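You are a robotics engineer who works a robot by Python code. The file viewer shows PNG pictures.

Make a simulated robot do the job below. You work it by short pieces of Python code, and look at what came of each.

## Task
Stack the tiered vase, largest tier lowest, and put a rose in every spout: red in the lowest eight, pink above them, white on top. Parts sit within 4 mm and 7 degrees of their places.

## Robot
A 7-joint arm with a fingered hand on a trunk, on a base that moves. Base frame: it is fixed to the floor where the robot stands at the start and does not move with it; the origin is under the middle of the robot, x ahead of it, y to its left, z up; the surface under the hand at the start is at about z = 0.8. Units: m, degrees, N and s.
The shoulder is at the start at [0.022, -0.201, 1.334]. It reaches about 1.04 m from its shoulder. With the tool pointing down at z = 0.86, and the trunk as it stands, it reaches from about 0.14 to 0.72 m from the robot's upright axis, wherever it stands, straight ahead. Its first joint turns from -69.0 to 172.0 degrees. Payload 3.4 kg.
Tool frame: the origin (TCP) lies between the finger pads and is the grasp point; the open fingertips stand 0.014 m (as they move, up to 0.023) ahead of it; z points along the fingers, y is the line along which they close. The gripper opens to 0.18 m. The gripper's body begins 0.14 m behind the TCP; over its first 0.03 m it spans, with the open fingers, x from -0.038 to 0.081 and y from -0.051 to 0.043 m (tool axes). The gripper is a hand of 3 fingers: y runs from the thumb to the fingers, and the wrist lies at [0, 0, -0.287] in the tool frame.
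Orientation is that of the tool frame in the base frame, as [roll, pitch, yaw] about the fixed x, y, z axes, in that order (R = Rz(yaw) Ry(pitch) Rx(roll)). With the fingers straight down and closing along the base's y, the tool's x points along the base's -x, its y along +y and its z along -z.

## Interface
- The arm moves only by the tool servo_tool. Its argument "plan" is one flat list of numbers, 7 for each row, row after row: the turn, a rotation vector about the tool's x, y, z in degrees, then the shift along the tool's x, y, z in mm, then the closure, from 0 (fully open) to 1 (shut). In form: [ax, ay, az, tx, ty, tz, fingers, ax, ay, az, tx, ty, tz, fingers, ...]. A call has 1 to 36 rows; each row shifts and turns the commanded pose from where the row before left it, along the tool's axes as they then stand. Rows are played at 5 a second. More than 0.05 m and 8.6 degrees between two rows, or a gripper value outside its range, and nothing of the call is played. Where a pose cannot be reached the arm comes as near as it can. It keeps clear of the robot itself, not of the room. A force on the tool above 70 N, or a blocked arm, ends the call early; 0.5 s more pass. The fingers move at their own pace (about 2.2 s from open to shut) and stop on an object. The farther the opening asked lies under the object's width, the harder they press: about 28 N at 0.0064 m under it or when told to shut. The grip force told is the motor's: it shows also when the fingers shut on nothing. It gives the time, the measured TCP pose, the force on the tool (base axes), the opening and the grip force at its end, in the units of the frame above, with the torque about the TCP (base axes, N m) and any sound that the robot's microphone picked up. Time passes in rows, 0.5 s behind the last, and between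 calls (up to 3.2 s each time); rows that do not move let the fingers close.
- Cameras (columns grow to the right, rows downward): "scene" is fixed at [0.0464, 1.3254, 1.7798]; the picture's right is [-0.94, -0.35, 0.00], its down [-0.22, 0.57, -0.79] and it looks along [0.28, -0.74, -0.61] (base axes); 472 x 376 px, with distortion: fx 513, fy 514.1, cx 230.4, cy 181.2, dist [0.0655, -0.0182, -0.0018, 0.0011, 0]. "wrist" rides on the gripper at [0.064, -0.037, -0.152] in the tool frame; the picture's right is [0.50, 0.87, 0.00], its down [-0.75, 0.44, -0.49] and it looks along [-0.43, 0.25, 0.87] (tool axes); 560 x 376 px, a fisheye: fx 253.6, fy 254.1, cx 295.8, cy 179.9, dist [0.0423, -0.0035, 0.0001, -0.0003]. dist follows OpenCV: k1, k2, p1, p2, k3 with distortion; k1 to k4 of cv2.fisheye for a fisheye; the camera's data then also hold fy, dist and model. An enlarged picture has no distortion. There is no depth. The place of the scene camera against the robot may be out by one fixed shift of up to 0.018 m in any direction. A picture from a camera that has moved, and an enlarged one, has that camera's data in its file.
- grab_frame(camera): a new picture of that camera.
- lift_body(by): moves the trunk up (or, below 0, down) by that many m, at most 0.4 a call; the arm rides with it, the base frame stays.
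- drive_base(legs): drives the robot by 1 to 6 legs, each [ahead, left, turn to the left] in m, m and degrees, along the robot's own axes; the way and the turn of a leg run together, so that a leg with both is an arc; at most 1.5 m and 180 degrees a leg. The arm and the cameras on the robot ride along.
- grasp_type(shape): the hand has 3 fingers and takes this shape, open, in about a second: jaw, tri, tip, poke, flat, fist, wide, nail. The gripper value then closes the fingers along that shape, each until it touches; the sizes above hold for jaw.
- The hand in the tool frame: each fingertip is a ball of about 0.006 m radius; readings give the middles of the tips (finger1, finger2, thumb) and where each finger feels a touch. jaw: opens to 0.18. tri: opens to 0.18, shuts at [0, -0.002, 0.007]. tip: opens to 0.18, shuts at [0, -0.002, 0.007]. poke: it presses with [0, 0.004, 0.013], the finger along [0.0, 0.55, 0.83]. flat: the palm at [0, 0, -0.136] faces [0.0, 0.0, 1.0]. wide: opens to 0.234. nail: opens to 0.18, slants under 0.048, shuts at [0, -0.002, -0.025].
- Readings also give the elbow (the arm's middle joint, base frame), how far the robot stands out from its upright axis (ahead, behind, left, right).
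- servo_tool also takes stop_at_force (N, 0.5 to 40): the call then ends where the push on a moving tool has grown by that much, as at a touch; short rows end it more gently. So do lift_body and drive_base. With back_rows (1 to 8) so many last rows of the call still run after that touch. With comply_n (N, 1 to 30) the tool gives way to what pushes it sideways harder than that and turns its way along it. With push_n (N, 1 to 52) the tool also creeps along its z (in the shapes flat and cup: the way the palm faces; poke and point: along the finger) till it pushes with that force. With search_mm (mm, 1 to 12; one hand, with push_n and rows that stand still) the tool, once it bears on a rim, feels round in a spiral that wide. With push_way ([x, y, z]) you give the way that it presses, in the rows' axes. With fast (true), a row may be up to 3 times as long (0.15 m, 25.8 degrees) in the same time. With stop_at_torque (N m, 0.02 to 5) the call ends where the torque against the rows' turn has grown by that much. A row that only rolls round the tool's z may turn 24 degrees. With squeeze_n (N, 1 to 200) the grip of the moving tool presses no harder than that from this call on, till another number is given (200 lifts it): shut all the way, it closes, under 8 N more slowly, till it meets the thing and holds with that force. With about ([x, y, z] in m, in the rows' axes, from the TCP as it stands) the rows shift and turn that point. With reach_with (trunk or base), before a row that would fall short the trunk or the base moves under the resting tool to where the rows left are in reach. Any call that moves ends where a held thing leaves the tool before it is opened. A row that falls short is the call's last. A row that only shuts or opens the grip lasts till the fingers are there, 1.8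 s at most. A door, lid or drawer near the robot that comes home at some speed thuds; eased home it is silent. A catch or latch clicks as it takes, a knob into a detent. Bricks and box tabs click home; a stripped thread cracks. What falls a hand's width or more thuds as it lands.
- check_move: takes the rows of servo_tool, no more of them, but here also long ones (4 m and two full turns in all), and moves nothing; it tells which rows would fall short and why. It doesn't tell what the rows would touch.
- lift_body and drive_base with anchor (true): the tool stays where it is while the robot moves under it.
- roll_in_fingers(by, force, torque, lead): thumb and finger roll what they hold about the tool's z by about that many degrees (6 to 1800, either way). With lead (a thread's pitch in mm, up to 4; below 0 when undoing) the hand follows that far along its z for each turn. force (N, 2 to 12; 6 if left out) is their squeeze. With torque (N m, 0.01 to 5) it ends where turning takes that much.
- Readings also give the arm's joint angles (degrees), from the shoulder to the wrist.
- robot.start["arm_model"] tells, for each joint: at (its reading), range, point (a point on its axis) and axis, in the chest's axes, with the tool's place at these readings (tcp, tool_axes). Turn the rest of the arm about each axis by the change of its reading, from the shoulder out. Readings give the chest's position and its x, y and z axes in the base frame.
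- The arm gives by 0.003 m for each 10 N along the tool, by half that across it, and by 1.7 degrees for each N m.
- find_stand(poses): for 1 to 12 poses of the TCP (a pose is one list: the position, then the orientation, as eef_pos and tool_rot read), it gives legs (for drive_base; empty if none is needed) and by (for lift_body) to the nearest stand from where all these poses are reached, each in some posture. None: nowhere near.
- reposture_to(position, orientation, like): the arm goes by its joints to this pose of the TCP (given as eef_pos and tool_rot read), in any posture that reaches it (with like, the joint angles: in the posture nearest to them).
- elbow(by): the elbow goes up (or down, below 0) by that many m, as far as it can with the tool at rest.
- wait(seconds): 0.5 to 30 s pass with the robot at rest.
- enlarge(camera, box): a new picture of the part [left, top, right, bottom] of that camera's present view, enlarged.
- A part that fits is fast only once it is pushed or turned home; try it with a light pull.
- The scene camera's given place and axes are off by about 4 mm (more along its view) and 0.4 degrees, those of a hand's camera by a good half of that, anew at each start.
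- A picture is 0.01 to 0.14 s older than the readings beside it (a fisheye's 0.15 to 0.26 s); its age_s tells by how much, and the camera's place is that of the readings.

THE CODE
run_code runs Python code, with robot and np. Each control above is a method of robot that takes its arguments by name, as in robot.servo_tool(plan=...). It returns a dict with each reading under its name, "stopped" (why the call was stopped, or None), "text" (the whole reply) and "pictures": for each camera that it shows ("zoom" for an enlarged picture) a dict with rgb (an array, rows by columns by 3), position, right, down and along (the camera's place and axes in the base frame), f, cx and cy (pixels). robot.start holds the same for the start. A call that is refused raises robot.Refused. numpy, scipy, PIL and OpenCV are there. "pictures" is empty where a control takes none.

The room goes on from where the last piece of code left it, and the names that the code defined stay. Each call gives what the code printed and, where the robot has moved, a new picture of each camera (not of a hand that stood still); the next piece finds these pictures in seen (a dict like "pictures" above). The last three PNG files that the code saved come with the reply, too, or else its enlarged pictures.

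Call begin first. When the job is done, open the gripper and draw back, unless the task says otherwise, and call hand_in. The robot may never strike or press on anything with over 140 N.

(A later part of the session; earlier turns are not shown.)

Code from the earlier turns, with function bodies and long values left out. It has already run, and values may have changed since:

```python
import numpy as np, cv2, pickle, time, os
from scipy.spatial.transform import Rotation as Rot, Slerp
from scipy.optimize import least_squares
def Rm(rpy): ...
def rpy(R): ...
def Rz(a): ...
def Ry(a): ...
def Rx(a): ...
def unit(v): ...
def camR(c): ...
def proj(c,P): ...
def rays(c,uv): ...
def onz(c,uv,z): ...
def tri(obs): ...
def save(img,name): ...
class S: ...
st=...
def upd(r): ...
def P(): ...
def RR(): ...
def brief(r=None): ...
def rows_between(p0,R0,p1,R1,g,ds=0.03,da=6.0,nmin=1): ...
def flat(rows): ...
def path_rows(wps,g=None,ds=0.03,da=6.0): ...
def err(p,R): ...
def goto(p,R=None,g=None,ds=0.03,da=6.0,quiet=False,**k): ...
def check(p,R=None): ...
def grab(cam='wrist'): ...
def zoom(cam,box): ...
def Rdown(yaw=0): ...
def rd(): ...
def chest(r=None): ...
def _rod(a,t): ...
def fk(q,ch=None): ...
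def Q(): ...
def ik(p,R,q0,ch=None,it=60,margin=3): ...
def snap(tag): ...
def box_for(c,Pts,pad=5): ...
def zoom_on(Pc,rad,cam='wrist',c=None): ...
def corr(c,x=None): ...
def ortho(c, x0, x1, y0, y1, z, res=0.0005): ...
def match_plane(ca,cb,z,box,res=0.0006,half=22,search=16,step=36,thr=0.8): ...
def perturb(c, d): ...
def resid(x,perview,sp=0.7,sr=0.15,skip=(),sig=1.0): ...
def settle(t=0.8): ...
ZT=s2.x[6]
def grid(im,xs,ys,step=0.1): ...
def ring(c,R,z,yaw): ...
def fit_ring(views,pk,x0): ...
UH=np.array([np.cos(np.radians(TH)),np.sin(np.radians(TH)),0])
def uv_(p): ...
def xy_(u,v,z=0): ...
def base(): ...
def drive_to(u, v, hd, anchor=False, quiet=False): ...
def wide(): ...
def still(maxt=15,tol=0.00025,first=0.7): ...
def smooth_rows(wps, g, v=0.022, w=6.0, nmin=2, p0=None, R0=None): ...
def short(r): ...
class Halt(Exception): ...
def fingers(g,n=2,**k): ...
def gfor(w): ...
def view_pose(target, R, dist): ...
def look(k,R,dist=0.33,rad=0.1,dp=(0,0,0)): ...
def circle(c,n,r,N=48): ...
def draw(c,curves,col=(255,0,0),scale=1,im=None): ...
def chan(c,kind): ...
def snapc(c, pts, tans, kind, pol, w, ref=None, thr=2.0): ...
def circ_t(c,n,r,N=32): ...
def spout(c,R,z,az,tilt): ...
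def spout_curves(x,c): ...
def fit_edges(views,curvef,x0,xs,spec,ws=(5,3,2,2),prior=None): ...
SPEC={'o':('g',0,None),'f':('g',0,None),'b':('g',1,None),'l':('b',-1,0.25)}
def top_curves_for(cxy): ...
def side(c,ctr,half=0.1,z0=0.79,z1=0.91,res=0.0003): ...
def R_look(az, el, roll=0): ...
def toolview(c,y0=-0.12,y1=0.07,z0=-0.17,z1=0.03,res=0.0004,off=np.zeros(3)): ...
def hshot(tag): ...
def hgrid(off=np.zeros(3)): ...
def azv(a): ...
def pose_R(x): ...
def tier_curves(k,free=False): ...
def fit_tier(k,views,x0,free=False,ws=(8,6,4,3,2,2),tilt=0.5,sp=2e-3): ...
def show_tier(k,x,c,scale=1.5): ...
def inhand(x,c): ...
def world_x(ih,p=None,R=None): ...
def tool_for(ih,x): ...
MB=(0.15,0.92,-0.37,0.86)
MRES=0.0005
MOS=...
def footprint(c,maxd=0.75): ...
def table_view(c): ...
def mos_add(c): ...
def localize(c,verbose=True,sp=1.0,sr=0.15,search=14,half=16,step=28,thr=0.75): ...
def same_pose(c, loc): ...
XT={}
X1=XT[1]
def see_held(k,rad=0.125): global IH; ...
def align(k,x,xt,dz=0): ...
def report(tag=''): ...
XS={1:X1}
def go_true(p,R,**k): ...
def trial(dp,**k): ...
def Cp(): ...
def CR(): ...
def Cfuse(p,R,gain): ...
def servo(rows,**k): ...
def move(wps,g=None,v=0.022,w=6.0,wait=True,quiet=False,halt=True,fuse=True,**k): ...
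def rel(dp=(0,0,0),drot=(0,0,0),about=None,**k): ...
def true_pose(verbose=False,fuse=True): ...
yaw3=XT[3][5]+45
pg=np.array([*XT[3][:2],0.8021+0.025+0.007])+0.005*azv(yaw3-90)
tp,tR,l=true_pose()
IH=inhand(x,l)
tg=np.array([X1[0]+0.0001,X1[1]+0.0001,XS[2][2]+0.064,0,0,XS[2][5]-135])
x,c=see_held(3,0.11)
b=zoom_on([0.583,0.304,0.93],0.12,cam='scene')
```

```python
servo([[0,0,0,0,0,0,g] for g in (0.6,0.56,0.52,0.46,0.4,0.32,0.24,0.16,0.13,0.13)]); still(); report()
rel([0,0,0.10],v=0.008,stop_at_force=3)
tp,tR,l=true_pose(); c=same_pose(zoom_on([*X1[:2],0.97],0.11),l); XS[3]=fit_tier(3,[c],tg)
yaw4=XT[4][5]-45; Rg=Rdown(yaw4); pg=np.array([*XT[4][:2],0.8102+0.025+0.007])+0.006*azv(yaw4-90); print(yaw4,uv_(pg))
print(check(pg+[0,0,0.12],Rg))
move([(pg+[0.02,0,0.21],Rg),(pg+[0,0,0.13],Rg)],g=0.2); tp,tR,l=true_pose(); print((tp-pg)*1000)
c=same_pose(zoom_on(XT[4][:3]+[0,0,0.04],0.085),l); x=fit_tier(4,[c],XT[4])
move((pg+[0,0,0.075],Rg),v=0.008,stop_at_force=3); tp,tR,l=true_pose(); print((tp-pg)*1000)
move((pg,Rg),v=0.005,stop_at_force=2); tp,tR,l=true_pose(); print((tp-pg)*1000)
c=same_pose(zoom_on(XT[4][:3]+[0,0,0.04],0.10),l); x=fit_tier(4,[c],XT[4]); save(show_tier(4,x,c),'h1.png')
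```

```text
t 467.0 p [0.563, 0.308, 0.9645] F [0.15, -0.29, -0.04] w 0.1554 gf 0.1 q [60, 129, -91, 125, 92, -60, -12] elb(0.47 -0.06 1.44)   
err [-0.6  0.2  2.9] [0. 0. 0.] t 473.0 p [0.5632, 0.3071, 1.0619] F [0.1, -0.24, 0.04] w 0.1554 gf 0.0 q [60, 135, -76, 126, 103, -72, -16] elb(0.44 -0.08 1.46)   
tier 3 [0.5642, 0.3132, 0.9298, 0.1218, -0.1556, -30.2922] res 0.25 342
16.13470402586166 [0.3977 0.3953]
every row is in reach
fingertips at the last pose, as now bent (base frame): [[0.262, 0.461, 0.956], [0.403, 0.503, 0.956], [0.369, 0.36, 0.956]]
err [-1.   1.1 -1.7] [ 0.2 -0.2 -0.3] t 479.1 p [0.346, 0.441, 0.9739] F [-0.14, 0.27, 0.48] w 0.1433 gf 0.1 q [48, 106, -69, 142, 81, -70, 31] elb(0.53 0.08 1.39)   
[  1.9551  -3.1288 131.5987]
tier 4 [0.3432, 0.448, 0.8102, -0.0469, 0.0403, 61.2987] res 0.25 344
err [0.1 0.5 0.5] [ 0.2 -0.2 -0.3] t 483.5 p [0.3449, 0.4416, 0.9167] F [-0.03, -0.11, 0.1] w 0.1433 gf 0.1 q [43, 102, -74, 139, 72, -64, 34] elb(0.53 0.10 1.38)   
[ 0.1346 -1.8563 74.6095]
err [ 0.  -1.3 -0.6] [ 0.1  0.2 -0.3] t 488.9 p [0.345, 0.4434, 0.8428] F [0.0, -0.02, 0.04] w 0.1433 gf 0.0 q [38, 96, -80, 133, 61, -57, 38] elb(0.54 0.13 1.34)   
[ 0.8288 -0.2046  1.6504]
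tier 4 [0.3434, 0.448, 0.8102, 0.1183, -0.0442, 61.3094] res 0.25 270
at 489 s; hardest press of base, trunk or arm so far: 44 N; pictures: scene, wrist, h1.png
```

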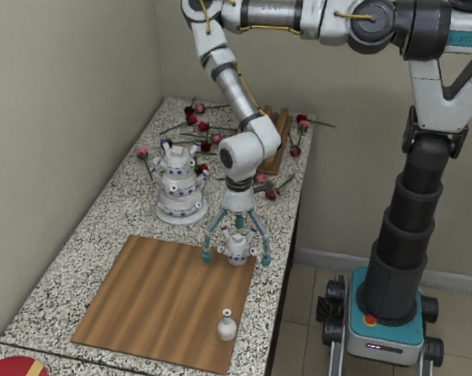

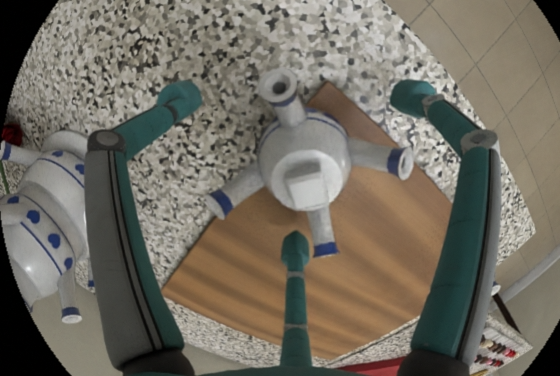

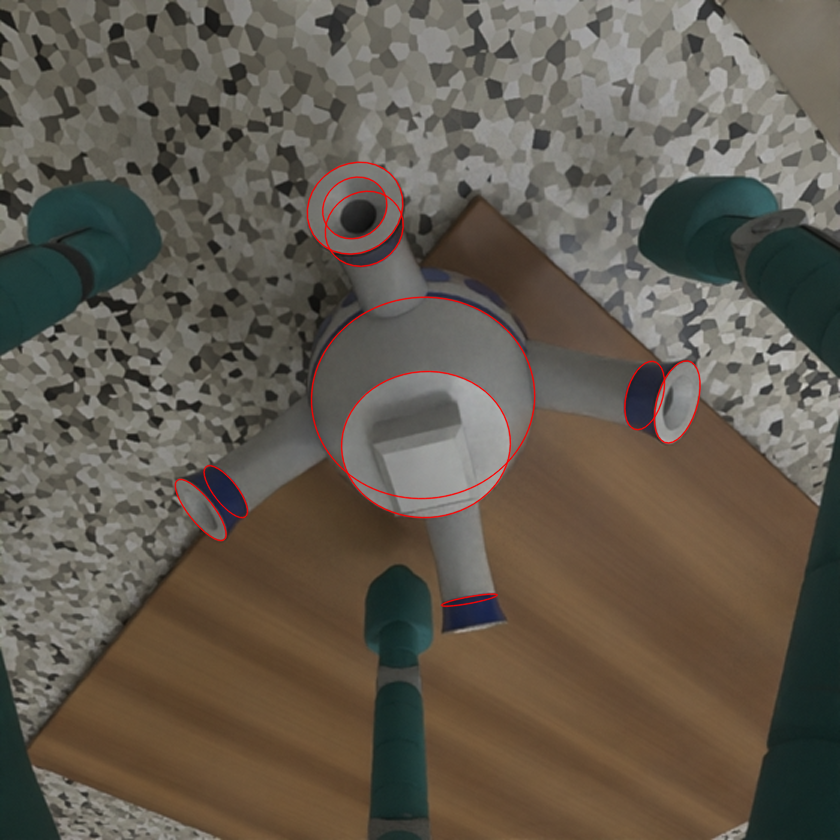

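```python
rel([0,0,-0.001],quiet=True); tp,tR,l=true_pose(); print((tp-pg)*1000)
IH=inhand(x,l)
servo([[0,0,0,0,0,0,g] for g in (0.27,0.34,0.40,0.46,0.5,0.54,0.57,0.6)]); still(); report()
x,c=see_held(4,0.09)
if 'touch' not in st.r:
    r=servo([[0,0,0,0,0,0,g] for g in (0.62,0.64,0.66,0.68,0.70,0.72,0.75,1.0,1.0)],squeeze_n=18); still(); report(); print(st.r['fingertips'],st.r.get('touch'))
    x,c=see_held(4,0.09)
save(show_tier(4,x,c),'h1.png')
```

```text
[ 2.0771  0.9527 -1.5181]
 t 495.8 p [0.3458, 0.4438, 0.8405] F [0.15, -0.16, 0.3] w 0.0719 gf 0.1 q [38, 95, -80, 133, 61, -57, 38] elb(0.54 0.13 1.34)   
localize n 83 d [ 1.42 -0.81  0.22  0.1   0.05  0.02] res px 0.09
tier 4 [0.3453, 0.4479, 0.8073, 0.5343, -0.8105, 62.465] res 0.79 120
 t 499.0 p [0.346, 0.4437, 0.8407] F [0.98, -0.29, 0.66] w 0.06 gf 17.9 q [38, 96, -80, 133, 61, -57, 38] elb(0.54 0.13 1.34)   touch 3
[[0.0318, 0.0193, 0.0067], [-0.0326, 0.0178, 0.0067], [0.001, -0.0336, 0.0056]] [[0.0299, 0.0167, 0.0072], [-0.0292, 0.0167, 0.0078], [0.0, -0.0301, 0.0071]]
localize n 79 d [ 1.36 -0.77  0.25  0.1   0.06  0.02] res px 0.09
tier 4 [0.3469, 0.4474, 0.8067, 1.8318, -1.3507, 61.8495] res 0.56 175
at 499 s; hardest press of base, trunk or arm so far: 44 N; pictures: scene, wrist, h1.png
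```

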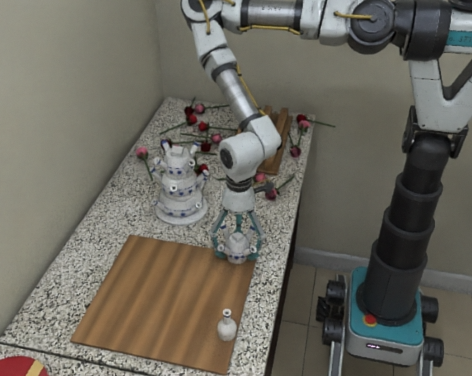

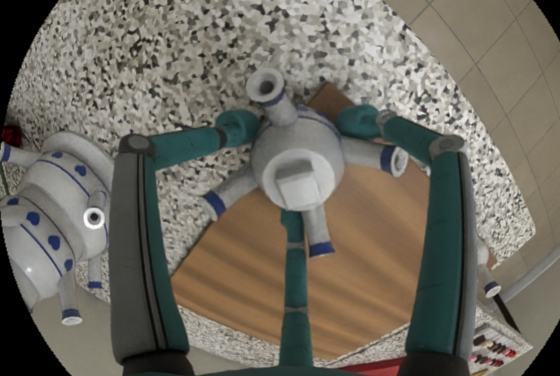

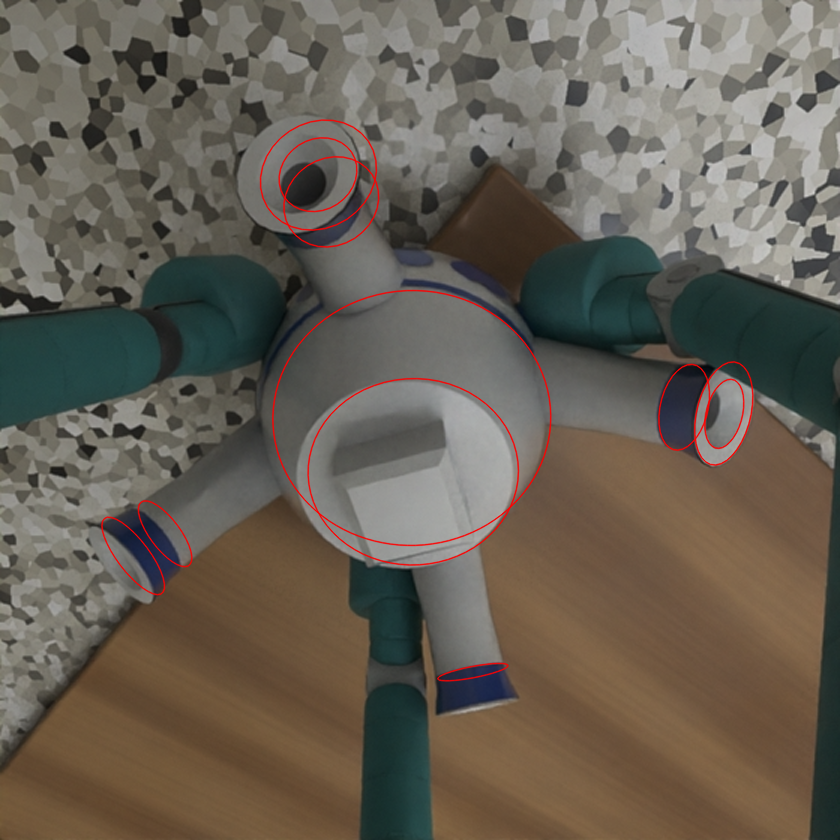

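```python
def fit_tier_ms(k,c,x0,tilt=1.0):
    best=None
    for d in [(0,0,0),(3,0,0),(-3,0,0),(0,3,0),(0,-3,0),(0,0,3),(0,0,-3)]:
        xx=np.array(x0,float); xx[:3]+=np.array(d)*1e-3
        x,res,n=fit_edges([c],tier_curves(k),xx,[3e-3]*3+[tilt,tilt,2],SPEC,ws=(14,10,7,5,3,2,2))
        sc_=n/(res+0.2)
        if best is None or sc_>best[0]: best=(sc_,x,res,n)
        if res<0.3 and n>200: break
    print('tier',k,best[1].round(4).tolist(),'res %.2f'%best[2],best[3]); return best[1]
def see_held(k,rad=0.125):
    global IH
    l=true_pose()[2]; c=same_pose(zoom_on(world_x(IH)[:3]+[0,0,0.025],rad),l)
    x=fit_tier_ms(k,c,world_x(IH,c['tcp'],c['R'])); IH=inhand(x,c); return x,c
x=fit_tier_ms(4,c,XT[4]); IH=inhand(x,c)
rel([0,0,0.015],v=0.004); rel([0,0,0.10],v=0.012)
x,c=see_held(4,0.09); print(IH[0]); save(show_tier(4,x,c),'h1.png')
```

```text
tier 4 [0.3457, 0.4431, 0.8104, -0.1754, -0.0664, 62.6753] res 0.25 289
err [ 0.9 -1.5  0.3] [ 0.1  0.1 -0.1] t 502.1 p [0.3447, 0.4439, 0.856] F [-0.32, -0.17, -1.59] w 0.06 gf 18.0 q [38, 97, -79, 134, 62, -58, 38] elb(0.54 0.12 1.35)   touch 3
err [0.9 0.4 0.3] [ 0.1  0.1 -0.2] t 506.0 p [0.3446, 0.4421, 0.956] F [0.26, 0.0, -1.93] w 0.06 gf 17.7 q [47, 105, -70, 141, 78, -68, 32] elb(0.53 0.09 1.39)   touch 3
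tier 4 [0.3451, 0.4436, 0.9242, -0.6418, 0.1975, 62.9363] res 0.25 279
[-0.001   0.0025  0.0308]
at 506 s; hardest press of base, trunk or arm so far: 44 N; pictures: scene, wrist, h1.png
```

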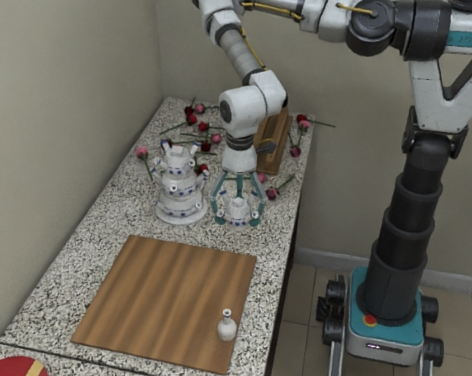

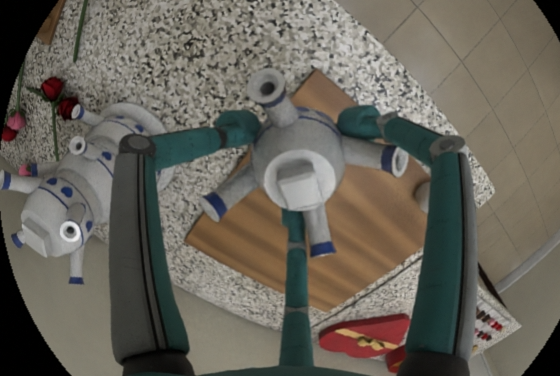

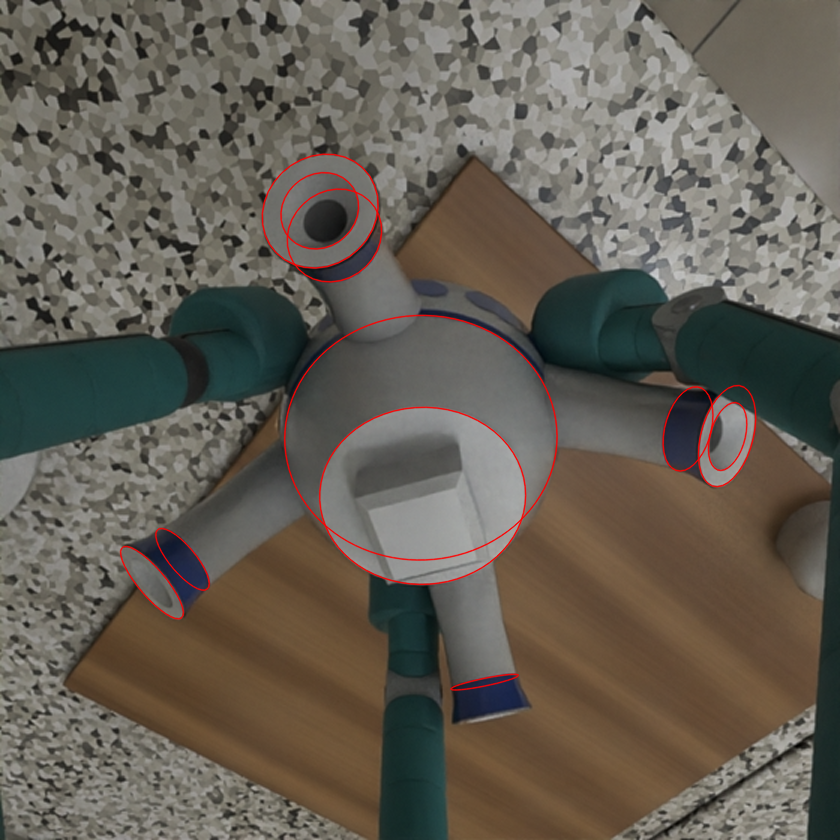

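```python
tg=np.array([XS[3][0]-0.0002,XS[3][1],XS[3][2]+0.064,0,0,XS[3][5]+45])
pt,Rt=tool_for(IH,tg+[0,0,0.05,0,0,0]); print(check(pt,Rt))
move([(Cp()+[0.03,0,0.13],CR()),(pt,Rt)],v=0.015,w=3)
x,c=see_held(4,0.10); print((x[:3]-tg[:3])*1000)
move(tool_for(IH,tg+[0,0,0.02,0,0,0]),v=0.005,stop_at_force=3)
x,c=see_held(4,0.10); print((x[:3]-tg[:3])*1000); print('cmd-target',(Cp()-tool_for(IH,tg)[0])*1000)
move(tool_for(IH,tg+[0,0,0.013,0,0,0]),v=0.003,stop_at_force=3)
x,c=see_held(4,0.10); print((x[:3]-tg[:3])*1000); print('cmd-target',(Cp()-tool_for(IH,tg)[0])*1000)
b=zoom_on([0.583,0.304,0.99],0.12,cam='scene'); save(b['rgb'],'h2.png')
```

```text
every row is in reach
fingertips at the last pose, as now bent (base frame): [[0.544, 0.344, 1.067], [0.598, 0.311, 1.067], [0.544, 0.283, 1.067]]
err [ 0.3 -0.7  0.1] [-0.3  0.  -0. ] t 513.9 p [0.5612, 0.3123, 1.0745] F [-0.09, 0.18, -1.66] w 0.0597 gf 18.1 q [59, 136, -75, 127, 102, -71, 32] elb(0.44 -0.09 1.47)   touch 3
tier 4 [0.563, 0.3143, 1.0424, 0.6463, -0.2776, 14.1188] res 0.25 266
[-1.0251  1.0569 48.6698]
err [-0.5  0.1 -0.7] [0.1 0.  0. ] t 517.3 p [0.5628, 0.3112, 1.0455] F [-0.16, -0.06, -1.74] w 0.0593 gf 18.2 q [59, 134, -79, 127, 100, -68, 32] elb(0.45 -0.08 1.46)   touch 3
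tier 4 [0.5628, 0.3123, 1.0131, 0.1746, 0.0508, 14.9661] res 0.25 279
[-1.229  -0.8981 19.3512]
cmd-target [-0.9144 -0.9546 19.0666]
err [0.7 0.5 0.8] [-0.1 -0.1 -0.2] t 519.8 p [0.5626, 0.3115, 1.0381] F [-0.13, -0.55, -1.61] w 0.0594 gf 18.4 q [59, 133, -80, 127, 99, -67, 32] elb(0.45 -0.07 1.46)   touch 3
tier 4 [0.564, 0.3132, 1.0068, 0.2514, -0.1951, 15.0429] res 0.25 282
[-0.0261 -0.0443 12.9909]
cmd-target [ 0.3798  0.0922 14.0803]
at 520 s; hardest press of base, trunk or arm so far: 44 N; pictures: scene, wrist, h2.png
```

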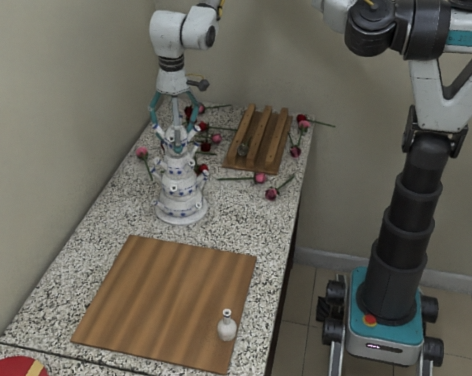

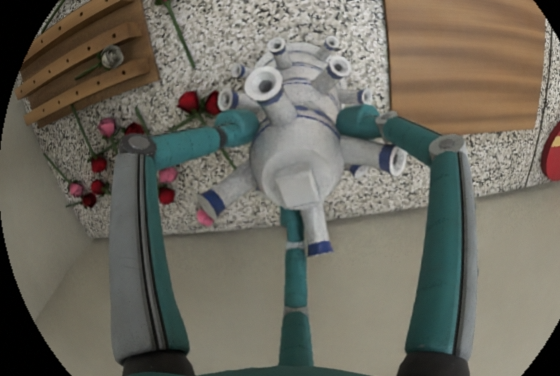

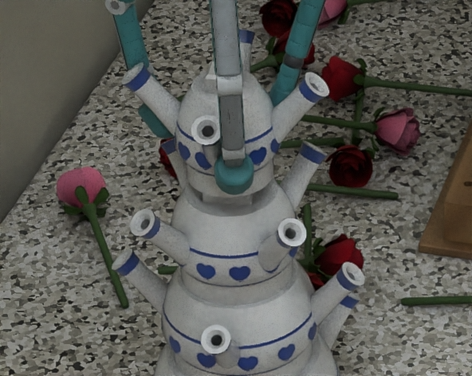

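```python
move(tool_for(IH,tg+[0,0,-0.004,0,0,0]),v=0.002,stop_at_force=4,halt=False); still(); report()
x,c=see_held(4,0.10); print((x[:3]-tg[:3])*1000, 'TCP above base',(c['tcp']-x[:3])*1000)
b=zoom_on([0.583,0.304,0.99],0.09,cam='scene'); save(b['rgb'],'h2.png')
```

```text
!! t 522.7 p [0.5624, 0.3126, 1.0255] F [0.2, 0.2, -0.8] w 0.0594 gf 18.4 q [58, 132, -81, 126, 98, -66, 33] elb(0.46 -0.07 1.46) stopped in row 12: the force on the tool changed by as much   touch 3
 t 523.9 p [0.5626, 0.3127, 1.0256] F [-0.32, -0.41, -0.98] w 0.0594 gf 17.6 q [58, 133, -81, 126, 98, -65, 34] elb(0.46 -0.07 1.46)   touch 3
tier 4 [0.5633, 0.3136, 0.9936, 0.1881, 0.0316, 14.3749] res 0.25 274
[-0.7     0.3657 -0.1834] TCP above base [-0.1049 -2.868  32.9678]
at 524 s; hardest press of base, trunk or arm so far: 44 N; pictures: scene, wrist, h2.png
```

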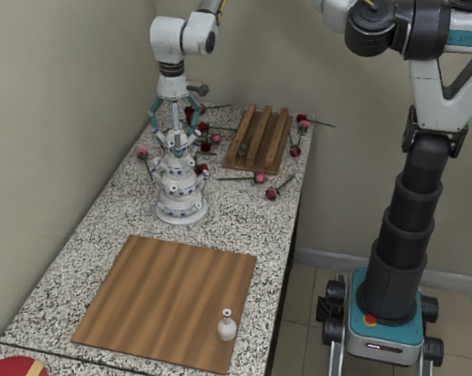

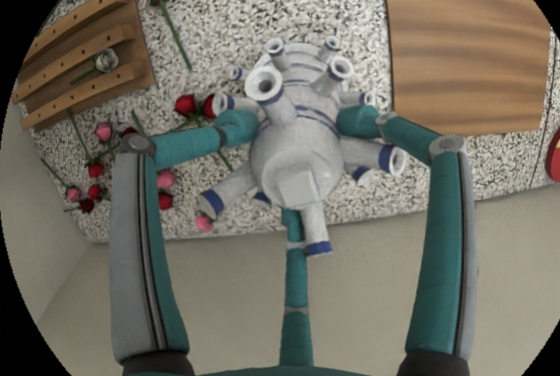

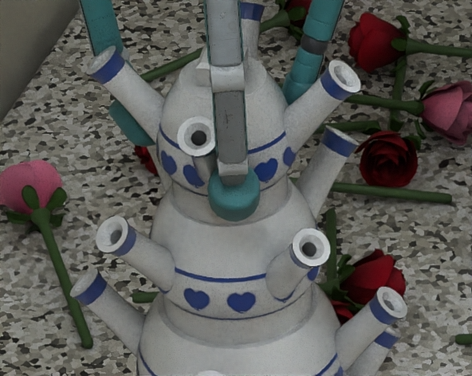

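```python
servo([[0,0,0,0,0,0,g] for g in (0.68,0.64,0.6,0.56,0.5,0.44,0.36,0.28,0.2,0.18,0.18)]); still(); report()
rel([0,0,0.095],v=0.008,stop_at_force=3)
tp,tR,l=true_pose(); c=same_pose(zoom_on([*X1[:2],1.03],0.10),l); XS[4]=fit_tier_ms(4,c,tg); cT4=c
Rg=Rdown(30); pg=np.array([0.2876,0.6692,0.8102+0.022+0.007])
print(check(pg+[0,0,0.12],Rg))
move([(Cp()+[-0.12,0.16,0.0],Rdown(0)),(pg+[0,0,0.12],Rg)],g=0.5); tp,tR,l=true_pose(True); print((tp-pg)*1000)
move((pg+[0,0,0.07],Rg),v=0.008,stop_at_force=3); tp,tR,l=true_pose(True); print((tp-pg)*1000)
move((pg,Rg),v=0.005,stop_at_force=2); tp,tR,l=true_pose(True); print((tp-pg)*1000)
c=same_pose(zoom_on([0.2876,0.6692,0.85],0.06),l)
save(draw(c,[circle([0.2876,0.6692,z],[0,0,1],r) for r,z in [(0.019,0.8102),(0.0215,0.838),(0.0091,0.883),(0.0061,0.883)]],scale=1.4),'h1.png')
```

```text
t 530.3 p [0.5611, 0.3128, 1.0254] F [0.43, 0.16, 0.0] w 0.1451 gf 0.0 q [58, 133, -81, 127, 98, -65, 34] elb(0.46 -0.07 1.46)   
err [ 0.9 -3.8  1.7] [-0.   0.1  0. ] t 536.1 p [0.5623, 0.3145, 1.1198] F [-0.05, -0.14, 0.36] w 0.1451 gf 0.1 q [59, 137, -67, 125, 108, -77, 30] elb(0.44 -0.09 1.48)   
tier 4 [0.5637, 0.3132, 0.9934, 0.0127, -0.1096, 13.7629] res 0.25 324
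every row is in reach
fingertips at the last pose, as now bent (base frame): [[0.207, 0.665, 0.951], [0.326, 0.735, 0.951], [0.327, 0.596, 0.951]]
err [1.3 0.6 1. ] [ 0.5 -0.1 -0. ] t 543.6 p [0.2863, 0.6686, 0.9582] F [0.26, 0.09, -0.34] w 0.0898 gf 0.0 q [49, 65, -51, 106, 75, -95, 12] elb(0.49 0.28 1.23)   
localize n 133 d [-0.5  -2.22 -0.07  0.01  0.08 -0.03] res px 0.06
[ -1.7955  -2.8185 118.9282]
err [ 0.3 -0.1  0.7] [-0. -0.  0.] t 547.6 p [0.2873, 0.6693, 0.9085] F [-0.01, -0.4, -0.14] w 0.0898 gf 0.1 q [45, 64, -53, 104, 71, -90, 12] elb(0.49 0.28 1.21)   
localize n 94 d [-0.85 -1.69  0.66  0.06  0.05  0.06] res px 0.07
[-1.1509 -1.5859 69.9624]
err [-1.2 -1.1  1.1] [-0. -0.  0.] t 552.7 p [0.2888, 0.6703, 0.8381] F [0.06, 0.02, 0.05] w 0.0898 gf 0.0 q [42, 61, -57, 99, 67, -82, 10] elb(0.47 0.28 1.19)   
localize n 63 d [-0.06 -1.72  0.03  0.06  0.06 -0.13] res px 0.08
[ 1.1393 -0.6211 -1.0743]
at 553 s; hardest press of base, trunk or arm so far: 44 N; pictures: scene, wrist, h1.png
```

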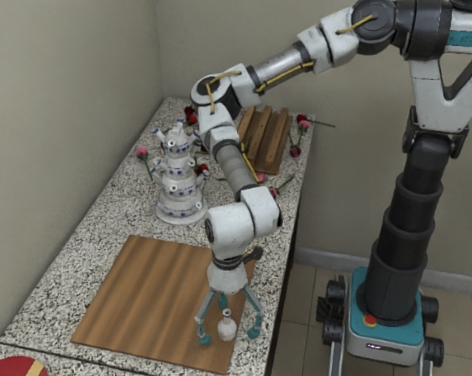

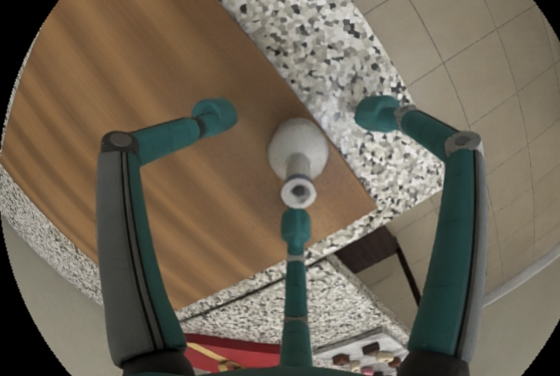

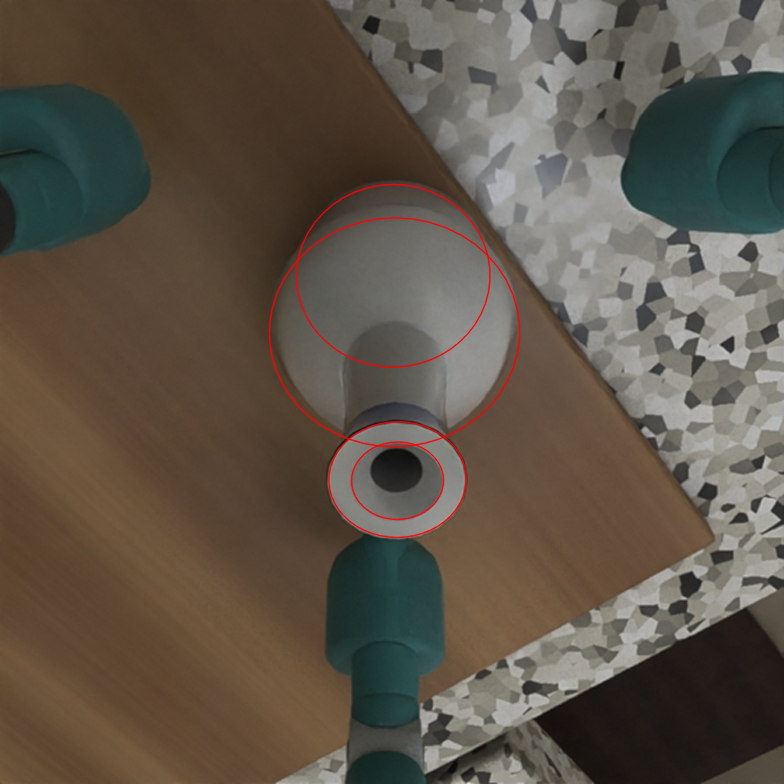

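```python
rel([-0.001,0.0005,0.001],quiet=True)
r=servo([[0,0,0,0,0,0,g] for g in (0.56,0.62,0.67,0.70,0.72,0.74,0.76,0.78,0.8,0.83,1.0,1.0)],squeeze_n=14); still(); report(); print(st.r['fingertips'],st.r.get('touch'))
c0=same_pose(zoom_on([0.2876,0.6692,0.85],0.06),true_pose()[2])
rel([0,0,0.015],v=0.004); rel([0,0,0.20],v=0.015)
c1=corr(zoom_on(P(),0.06))
save(np.hstack([c0['rgb'],c1['rgb']]),'h1.png')
p=np.array([0.27,0.78,1.32]); zt=unit([-0.35,0.93,0.0])
for roll in (0,60,120,180,240,300):
    xt=np.array([0,0,1.]); R=np.stack([xt,np.cross(zt,xt),zt],1)@Rz(roll); print(roll,ik(p,R,Q()),np.degrees(Rot.from_matrix(R@RR().T).magnitude()))
```

```text
t 559.4 p [0.2867, 0.6688, 0.8416] F [0.65, -0.68, 0.73] w 0.0418 gf 14.9 q [42, 61, -57, 99, 67, -83, 10] elb(0.47 0.28 1.19)   touch 3
[[0.0212, 0.0123, 0.0067], [-0.0215, 0.0128, 0.0063], [-0.0005, -0.0241, 0.0057]] [[0.0183, 0.0097, 0.0069], [-0.0174, 0.0111, 0.008], [0.0001, -0.0209, 0.0075]]
err [0.4 0.1 0.6] [ 0.  0. -0.] t 562.4 p [0.2866, 0.6687, 0.855] F [0.4, -0.08, -1.2] w 0.0408 gf 13.9 q [43, 62, -56, 100, 68, -84, 11] elb(0.48 0.28 1.19)   touch 3
err [ 1.3 -0.6  2.1] [ 0.  0. -0.] t 567.4 p [0.2856, 0.6691, 1.0534] F [0.12, -0.06, -0.52] w 0.0408 gf 13.9 q [57, 65, -47, 108, 81, -106, 14] elb(0.49 0.29 1.25)   touch 3
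0 (array([  9.5223, 111.2344, -17.8301, 125.3827, 144.7955,  23.6843,  50.6982]), True) 125.55332378596685
60 (array([ 21.0955, 104.4183, -22.5263, 122.7128, 161.    ,  16.0066,  90.6119]), True) 165.456547775208
120 (array([  72.1212,   95.8337,  -72.1403,  108.0333, -106.3874,   -0.8025,   47.849 ]), True) 152.43632122980623
180 (array([ 136.791 ,   98.1511, -136.5809,  107.8884,  -76.5702,    1.5699,   70.6549]), True) 114.742421779574
240 (array([ 137.9588,   98.5697, -141.9708,  110.5007,  -48.6101,   -3.1401,  100.9191]), True) 91.83621559862276
300 (array([ 139.5296,   98.9017, -144.    ,  111.3313,  -42.8479,   -3.9267,  154.5934]), True) 96.51728236816447
at 567 s; hardest press of base, trunk or arm so far: 44 N; pictures: scene, wrist, h1.png
```

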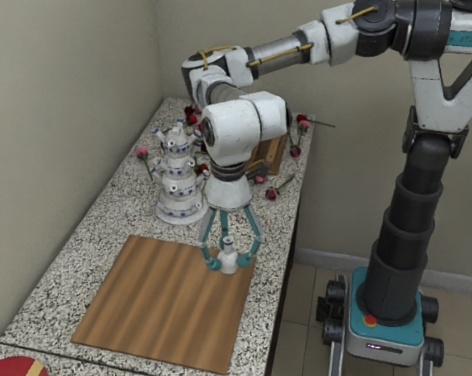

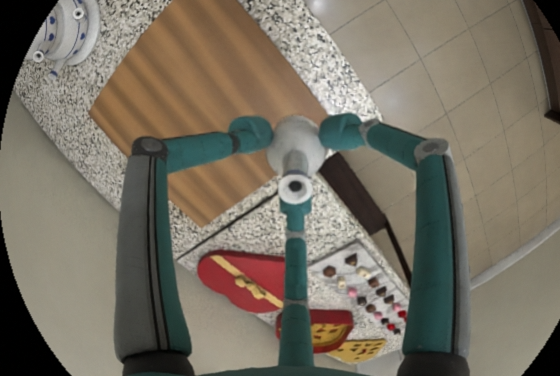

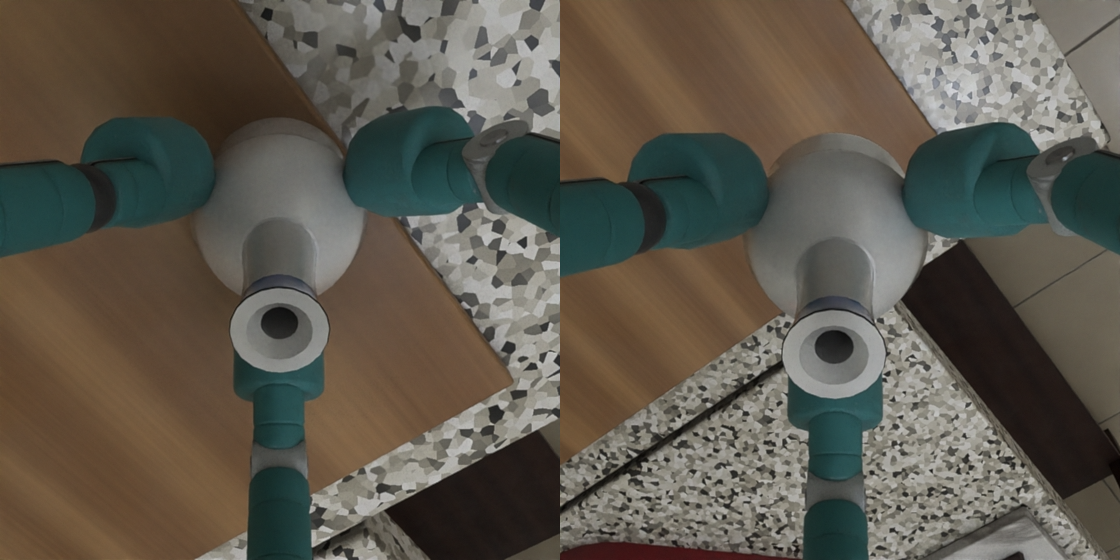

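```python
zt=unit([-0.35,0.93,-0.12]); R0=CR(); ax=np.cross(R0[:,2],zt); ang=np.arcsin(np.linalg.norm(ax)); ax=unit(ax)
w0=Cp()-0.287*R0[:,2]; w1=np.array([0.33,0.58,1.36]); wps=[]
for s in (0.33,0.66,1.0):
    R=Rot.from_rotvec(ax*ang*s).as_matrix()@R0; wps.append((w0+(w1-w0)*s+0.287*R[:,2],R))
print(robot.check_move(plan=flat(path_rows(wps,None,0.1,20)))['text'])
move(wps,w=5)
b=zoom_on(P()+RR()@[0,0,0.015]+[0.012,-0.004,0],0.045,cam='scene'); save(b['rgb'],'h1.png'); cU=b
```

```text
every row is in reach
fingertips at the last pose, as now bent (base frame): [[0.205, 0.845, 1.334], [0.244, 0.861, 1.341], [0.232, 0.851, 1.302]]
err [1.2 0.1 2.6] [0.4 0.1 0. ] t 574.1 p [0.2284, 0.8466, 1.323] F [-0.4, 0.2, -0.69] w 0.0399 gf 13.8 q [30, 75, -24, 118, 32, -28, 38] elb(0.52 0.21 1.25)   touch 3
at 574 s; hardest press of base, trunk or arm so far: 44 N; pictures: scene, wrist, h1.png
```

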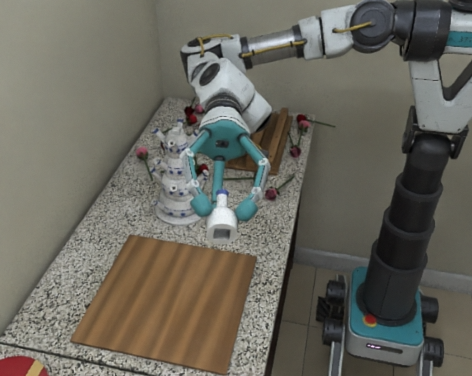

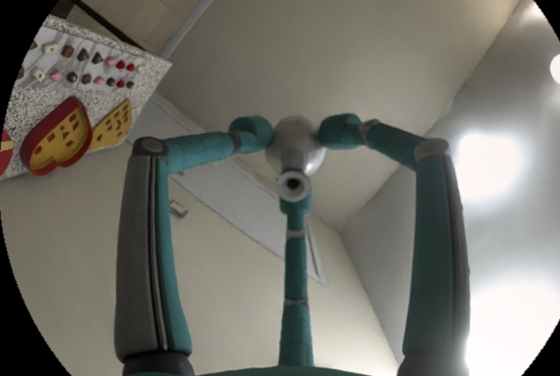

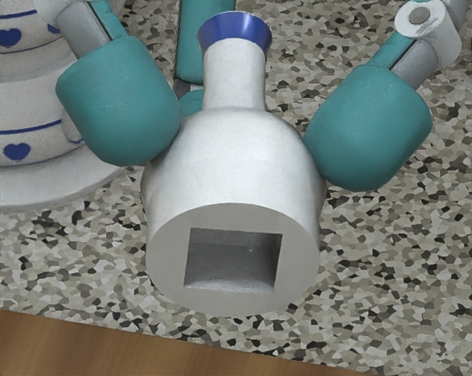

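```python
def onplane(c,uv,p0,n):
    d=rays(c,uv); p=np.array(c['position']); t=((np.array(p0)-p)@n)/(d@n); return p+d*t[:,None]
# scene camera calibration: counter speckles plus the vase's rims
sc0=robot.start['pictures']['scene']
def scam(c,x):
    e=dict(c); R=Rot.from_rotvec(np.radians(x[3:6])).as_matrix(); e['position']=np.array(c['position'])+x[:3]*1e-3
    for k in ('right','down','along'): e[k]=R@np.array(c[k])
    return e
SX=np.array([-18.,10,0,0,0,0]); OB=[]
zs=[zoom('scene',b) for b in ([130,100,230,180],[205,165,305,245],[40,225,140,305],[190,100,310,195],[190,290,290,370])]
for it in range(2):
    OB=[]
    for z in zs:
        cz=scam(z,SX); t=table_view(cz)
        (i0,i1,j0,j1),g,m,w=t if t else ((0,0,0,0),None,None,None)
        if t is None: continue
def footprint(c,maxd=None):
    maxd=2.5 if c.get('cam')=='scene' else 0.75
    h,w=c['rgb'].shape[:2]; g=np.array([(x,y) for x in np.linspace(0,w,25) for y in np.linspace(0,h,25)])
    d=rays(c,g); ok=d[:,2]<-0.25
    if not ok.any(): return None
    W=onz(c,g[ok],ZT); W=W[np.linalg.norm(W-c['position'],axis=1)<maxd]
    if len(W)<4: return None
    i0=int(np.clip((MB[1]-W[:,0].max())/MRES,0,len(MOS['xs']))); i1=int(np.clip((MB[1]-W[:,0].min())/MRES,0,len(MOS['xs'])))
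    j0=int(np.clip((MB[3]-W[:,1].max())/MRES,0,len(MOS['ys']))); j1=int(np.clip((MB[3]-W[:,1].min())/MRES,0,len(MOS['ys'])))
    return (i0,i1,j0,j1) if i1-i0>60 and j1-j0>60 else None
for it,search in enumerate((40,12)):
    OB=[]; half=24; M=MOS['M']
    for z in zs:
        cz=scam(z,SX); (i0,i1,j0,j1),g,m,w=table_view(cz); H=half+search
        for i in range(half,g.shape[0]-half-1,36):
            for j in range(half,g.shape[1]-half-1,36):
                a,b=i0+i,j0+j
                if a<H or b<H or a+H+1>M.shape[0] or b+H+1>M.shape[1] or m[i-half:i+half+1,j-half:j+half+1].mean()<0.97 or MOS['W'][a,b]==0: continue
                mm=cv2.matchTemplate(M[a-H:a+H+1,b-H:b+H+1],np.ascontiguousarray(g[i-half:i+half+1,j-half:j+half+1],np.float32),cv2.TM_CCOEFF_NORMED); k=np.unravel_index(mm.argmax(),mm.shape)
                if mm[k]<0.7: continue
                pa=np.array([MOS['xs'][a],MOS['ys'][b],ZT]); OB.append((z,proj(cz,pa)[0],pa-np.array([k[0]-search,k[1]-search,0])*MRES))
    f=lambda x: np.concatenate([(proj(scam(z,x),np.array([o[2] for o in OB if o[0] is z]))-np.array([o[1] for o in OB if o[0] is z])).ravel() for z in zs if any(o[0] is z for o in OB)])
    s=least_squares(f,SX,loss='soft_l1'); SX=s.x; print(len(OB),SX,np.median(np.abs(s.fun)))
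cs=scam(cU,SX); Rt=cU['R']; pt=cU['tcp']
Wc=(onplane(cs,[(191,228),(282,234),(274,293),(184,286)],pt+Rt[:,2]*0.032,Rt[:,2])-pt)@Rt; print(Wc*1000,Wc.mean(0)*1000)
dd=np.roll(Wc,-1,0)-Wc; print(np.degrees(np.arctan2(dd[:,1],dd[:,0]))%90,np.linalg.norm(dd,axis=1)*1000)
cw=corr(zoom_on(P()+RR()@[0,0,-0.01],0.05)); save(cw['rgb'],'h1.png')
```

```text
339 [ -3.2247 -11.1288  -6.6574   0.0654   0.3307  -0.2088] 0.19637360789134561
319 [ -3.2024 -11.2089  -6.818    0.0657   0.3267  -0.2109] 0.0555929370053434
[[-10.4     11.5865  32.    ]
 [ 10.2206  12.8779  32.    ]
 [ 11.9691  -8.5875  32.    ]
 [ -8.9685  -9.4518  32.    ]] [ 0.7053  1.6063 32.    ]
[3.5836 4.6568 2.3638 3.8925] [20.661  21.5365 20.9555 21.0869]
at 574 s; hardest press of base, trunk or arm so far: 44 N; pictures: h1.png
```

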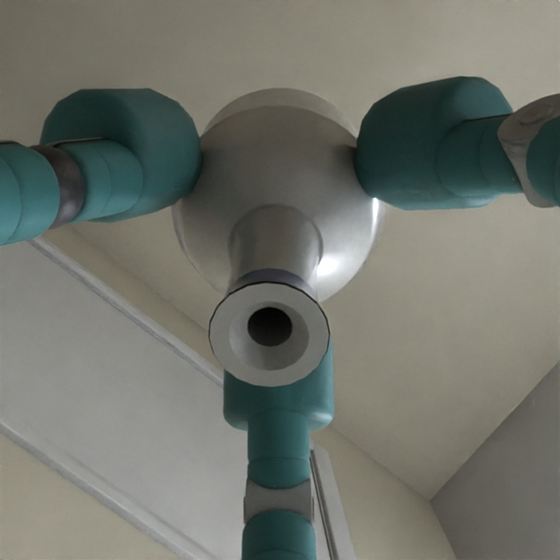

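```python
SCX=SX.copy()
def zscene(Pc,rad):
    c=scam(grab('scene'),SCX); Rc=camR(c); Pts=[np.array(Pc)+rad*s*Rc[:,k] for k in (0,1) for s in (-1,1)]
    b=box_for(c,Pts,0); z=scam(zoom('scene',[b[0],b[1],min(472,b[2]),b[3]]),SCX); return z
R0=CR(); R1=Rdown(17.4); sl=Slerp([0,1],Rot.from_matrix([R0,R1])); w0=Cp()-0.287*R0[:,2]; w1=np.array([0.42,0.50,1.43]); wps=[]
for s in (0.33,0.66,1.0):
    R=sl(s).as_matrix(); wps.append((w0+(w1-w0)*s+0.287*R[:,2],R))
print(robot.check_move(plan=flat(path_rows(wps+[([*XS[4][:2],1.13],R1)],None,0.1,20)))['text'])
move(wps,w=5)
def top_curves(free=False):
    def f(x,c):
        R=pose_R([*x[:5],0]); o=np.array(x[:3]); n=R[:,2]; rf=x[5] if free else RF5; p=o+n*0.0728
        return [('o',0,*circ_t(p,n,0.0091),p),('f',0,*circ_t(p,n,0.0061),p),('b',0,*circ_t(p-n*0.0033,n,0.0035),p-n*0.0033),('foot',0,*circ_t(o,n,rf,96),o)]
    return f
SPEC['foot']=('g',0,0.3)
x,res,n=fit_edges([c0],top_curves(True),[0.2876,0.6692,0.8102,0,0,0.0195],[2e-3,2e-3,2e-4,0.01,0.01,1e-3],SPEC,ws=(12,8,5,3,2)); print(x,res,n); RF5=x[5]
im0=draw(c0,[p for _,_,p,_,_ in top_curves(True)(x,c0)],scale=1.3)
IH5=inhand([*x[:5],0],c0); print(IH5[0])
def see_top():
    global IH5
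    l=true_pose()[2]; c=same_pose(zoom_on(world_x(IH5)[:3]+[0,0,0.035],0.06),l); x0=world_x(IH5,c['tcp'],c['R'])
    x,res,n=fit_edges([c],top_curves(),x0[:5],[3e-3,3e-3,2e-3,2,2],SPEC,ws=(16,12,8,5,3,2)); print(x,res,n)
    IH5=inhand([*x,x0[5]],c); return x,c
x,c=see_top(); print(IH5[0]); save(np.hstack([im0,draw(c,[p for _,_,p,_,_ in top_curves()(x,c)],scale=1.3)]),'h1.png')
```

```text
every row is in reach
fingertips at the last pose, as now bent (base frame): [[0.543, 0.322, 1.122], [0.582, 0.334, 1.122], [0.573, 0.294, 1.122]]
err [ 0.7 -3.6  0.4] [ 0.2  0.1 -0.1] t 580.6 p [0.4193, 0.5036, 1.1426] F [0.58, 0.08, -1.39] w 0.0396 gf 13.7 q [29, 115, -27, 124, 110, -82, 11] elb(0.51 0.08 1.47)   touch 3
[ 0.2875  0.6672  0.8105 -0.0001 -0.0054  0.02  ] 0.2578598261321305 119
[-0.0002 -0.0004  0.0321]
[ 0.4184  0.5004  1.1185  2.7246 -1.294 ] 0.5598350860805837 49
[ 0.0015 -0.0011  0.0243]
at 581 s; hardest press of base, trunk or arm so far: 44 N; pictures: scene, wrist, h1.png
```

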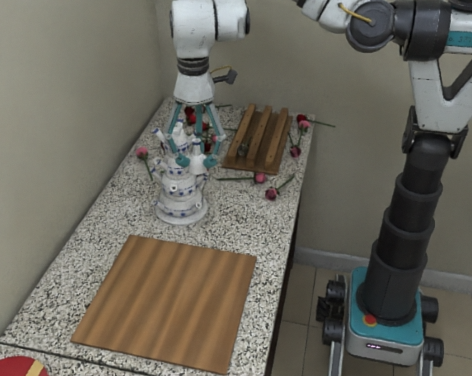

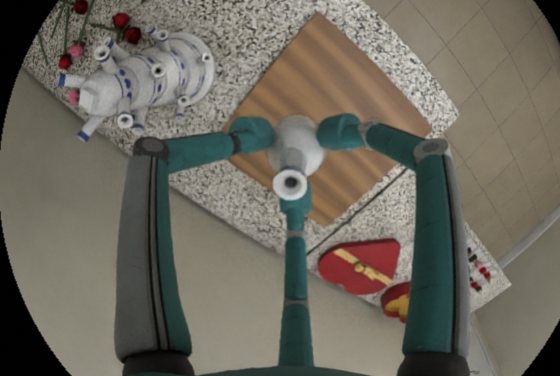

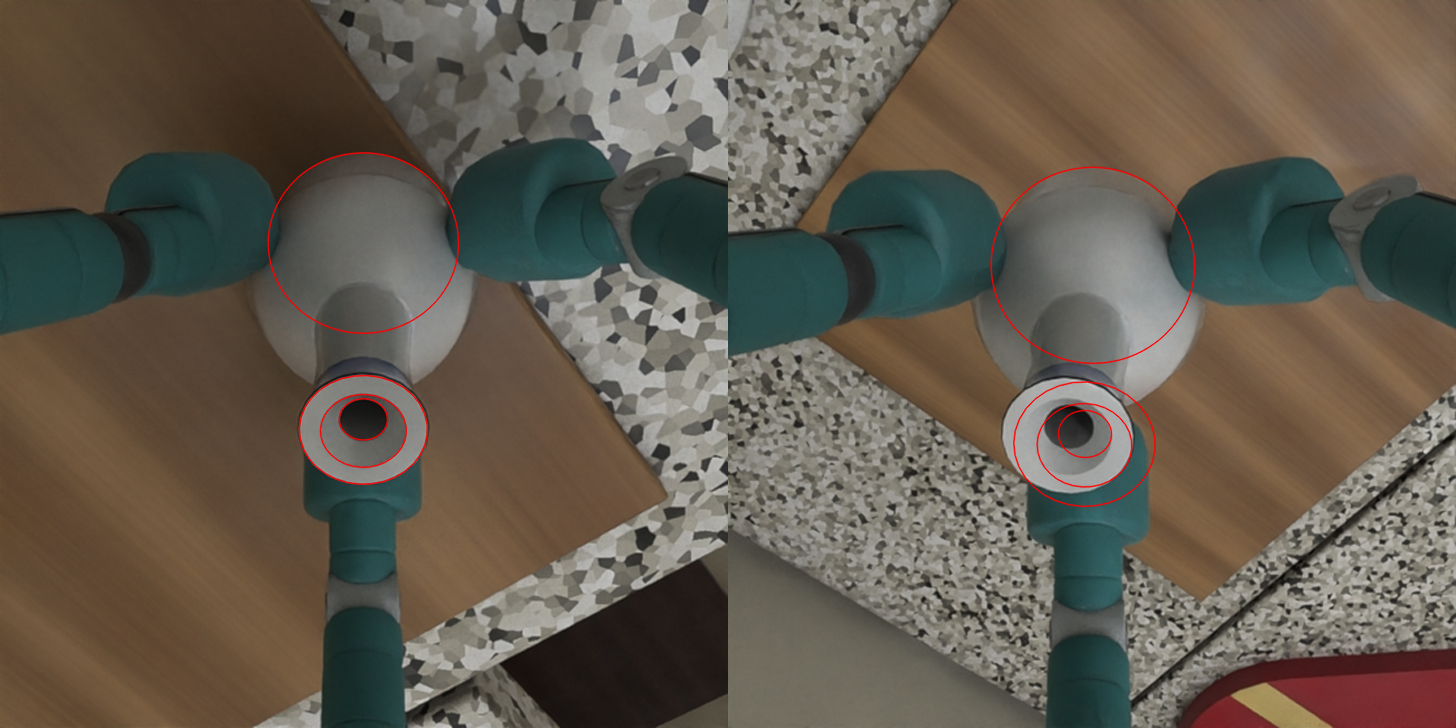

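```python
def init_top(c,uv):
    ctr=c['tcp']+c['R']@[0,0,0.008]; d=rays(c,uv)[0]; p=np.array(c['position']); b=(ctr-p)@d; t=b-np.sqrt(max(0,0.0485**2-(np.linalg.norm(ctr-p)**2-b*b)))
    rim=p+d*t; n=unit(rim-ctr); rv=np.degrees(np.cross([0,0,1],n)); return np.r_[rim-n*0.0728,rv[:2]]
x0=init_top(c,(261.5,334.6)); print(x0)
x,res,n=fit_edges([c],top_curves(),x0,[3e-3,3e-3,2e-3,2,2],SPEC,ws=(8,5,3,2,2)); print(x,res,n)
cs=zscene(x[:3]+[0,0,0.035],0.06)
save(np.hstack([draw(c,[p for _,_,p,_,_ in top_curves()(x,c)],scale=1.3),cv2.resize(draw(cs,[p for _,_,p,_,_ in top_curves()(x,cs)],scale=2),(914,728))]),'h1.png')
```

```text
[0.419  0.504  1.1106 4.9434 1.2371]
[0.4198 0.5022 1.1095 3.0908 1.1795] 0.251155059925097 107
at 581 s; hardest press of base, trunk or arm so far: 44 N; pictures: h1.png
```

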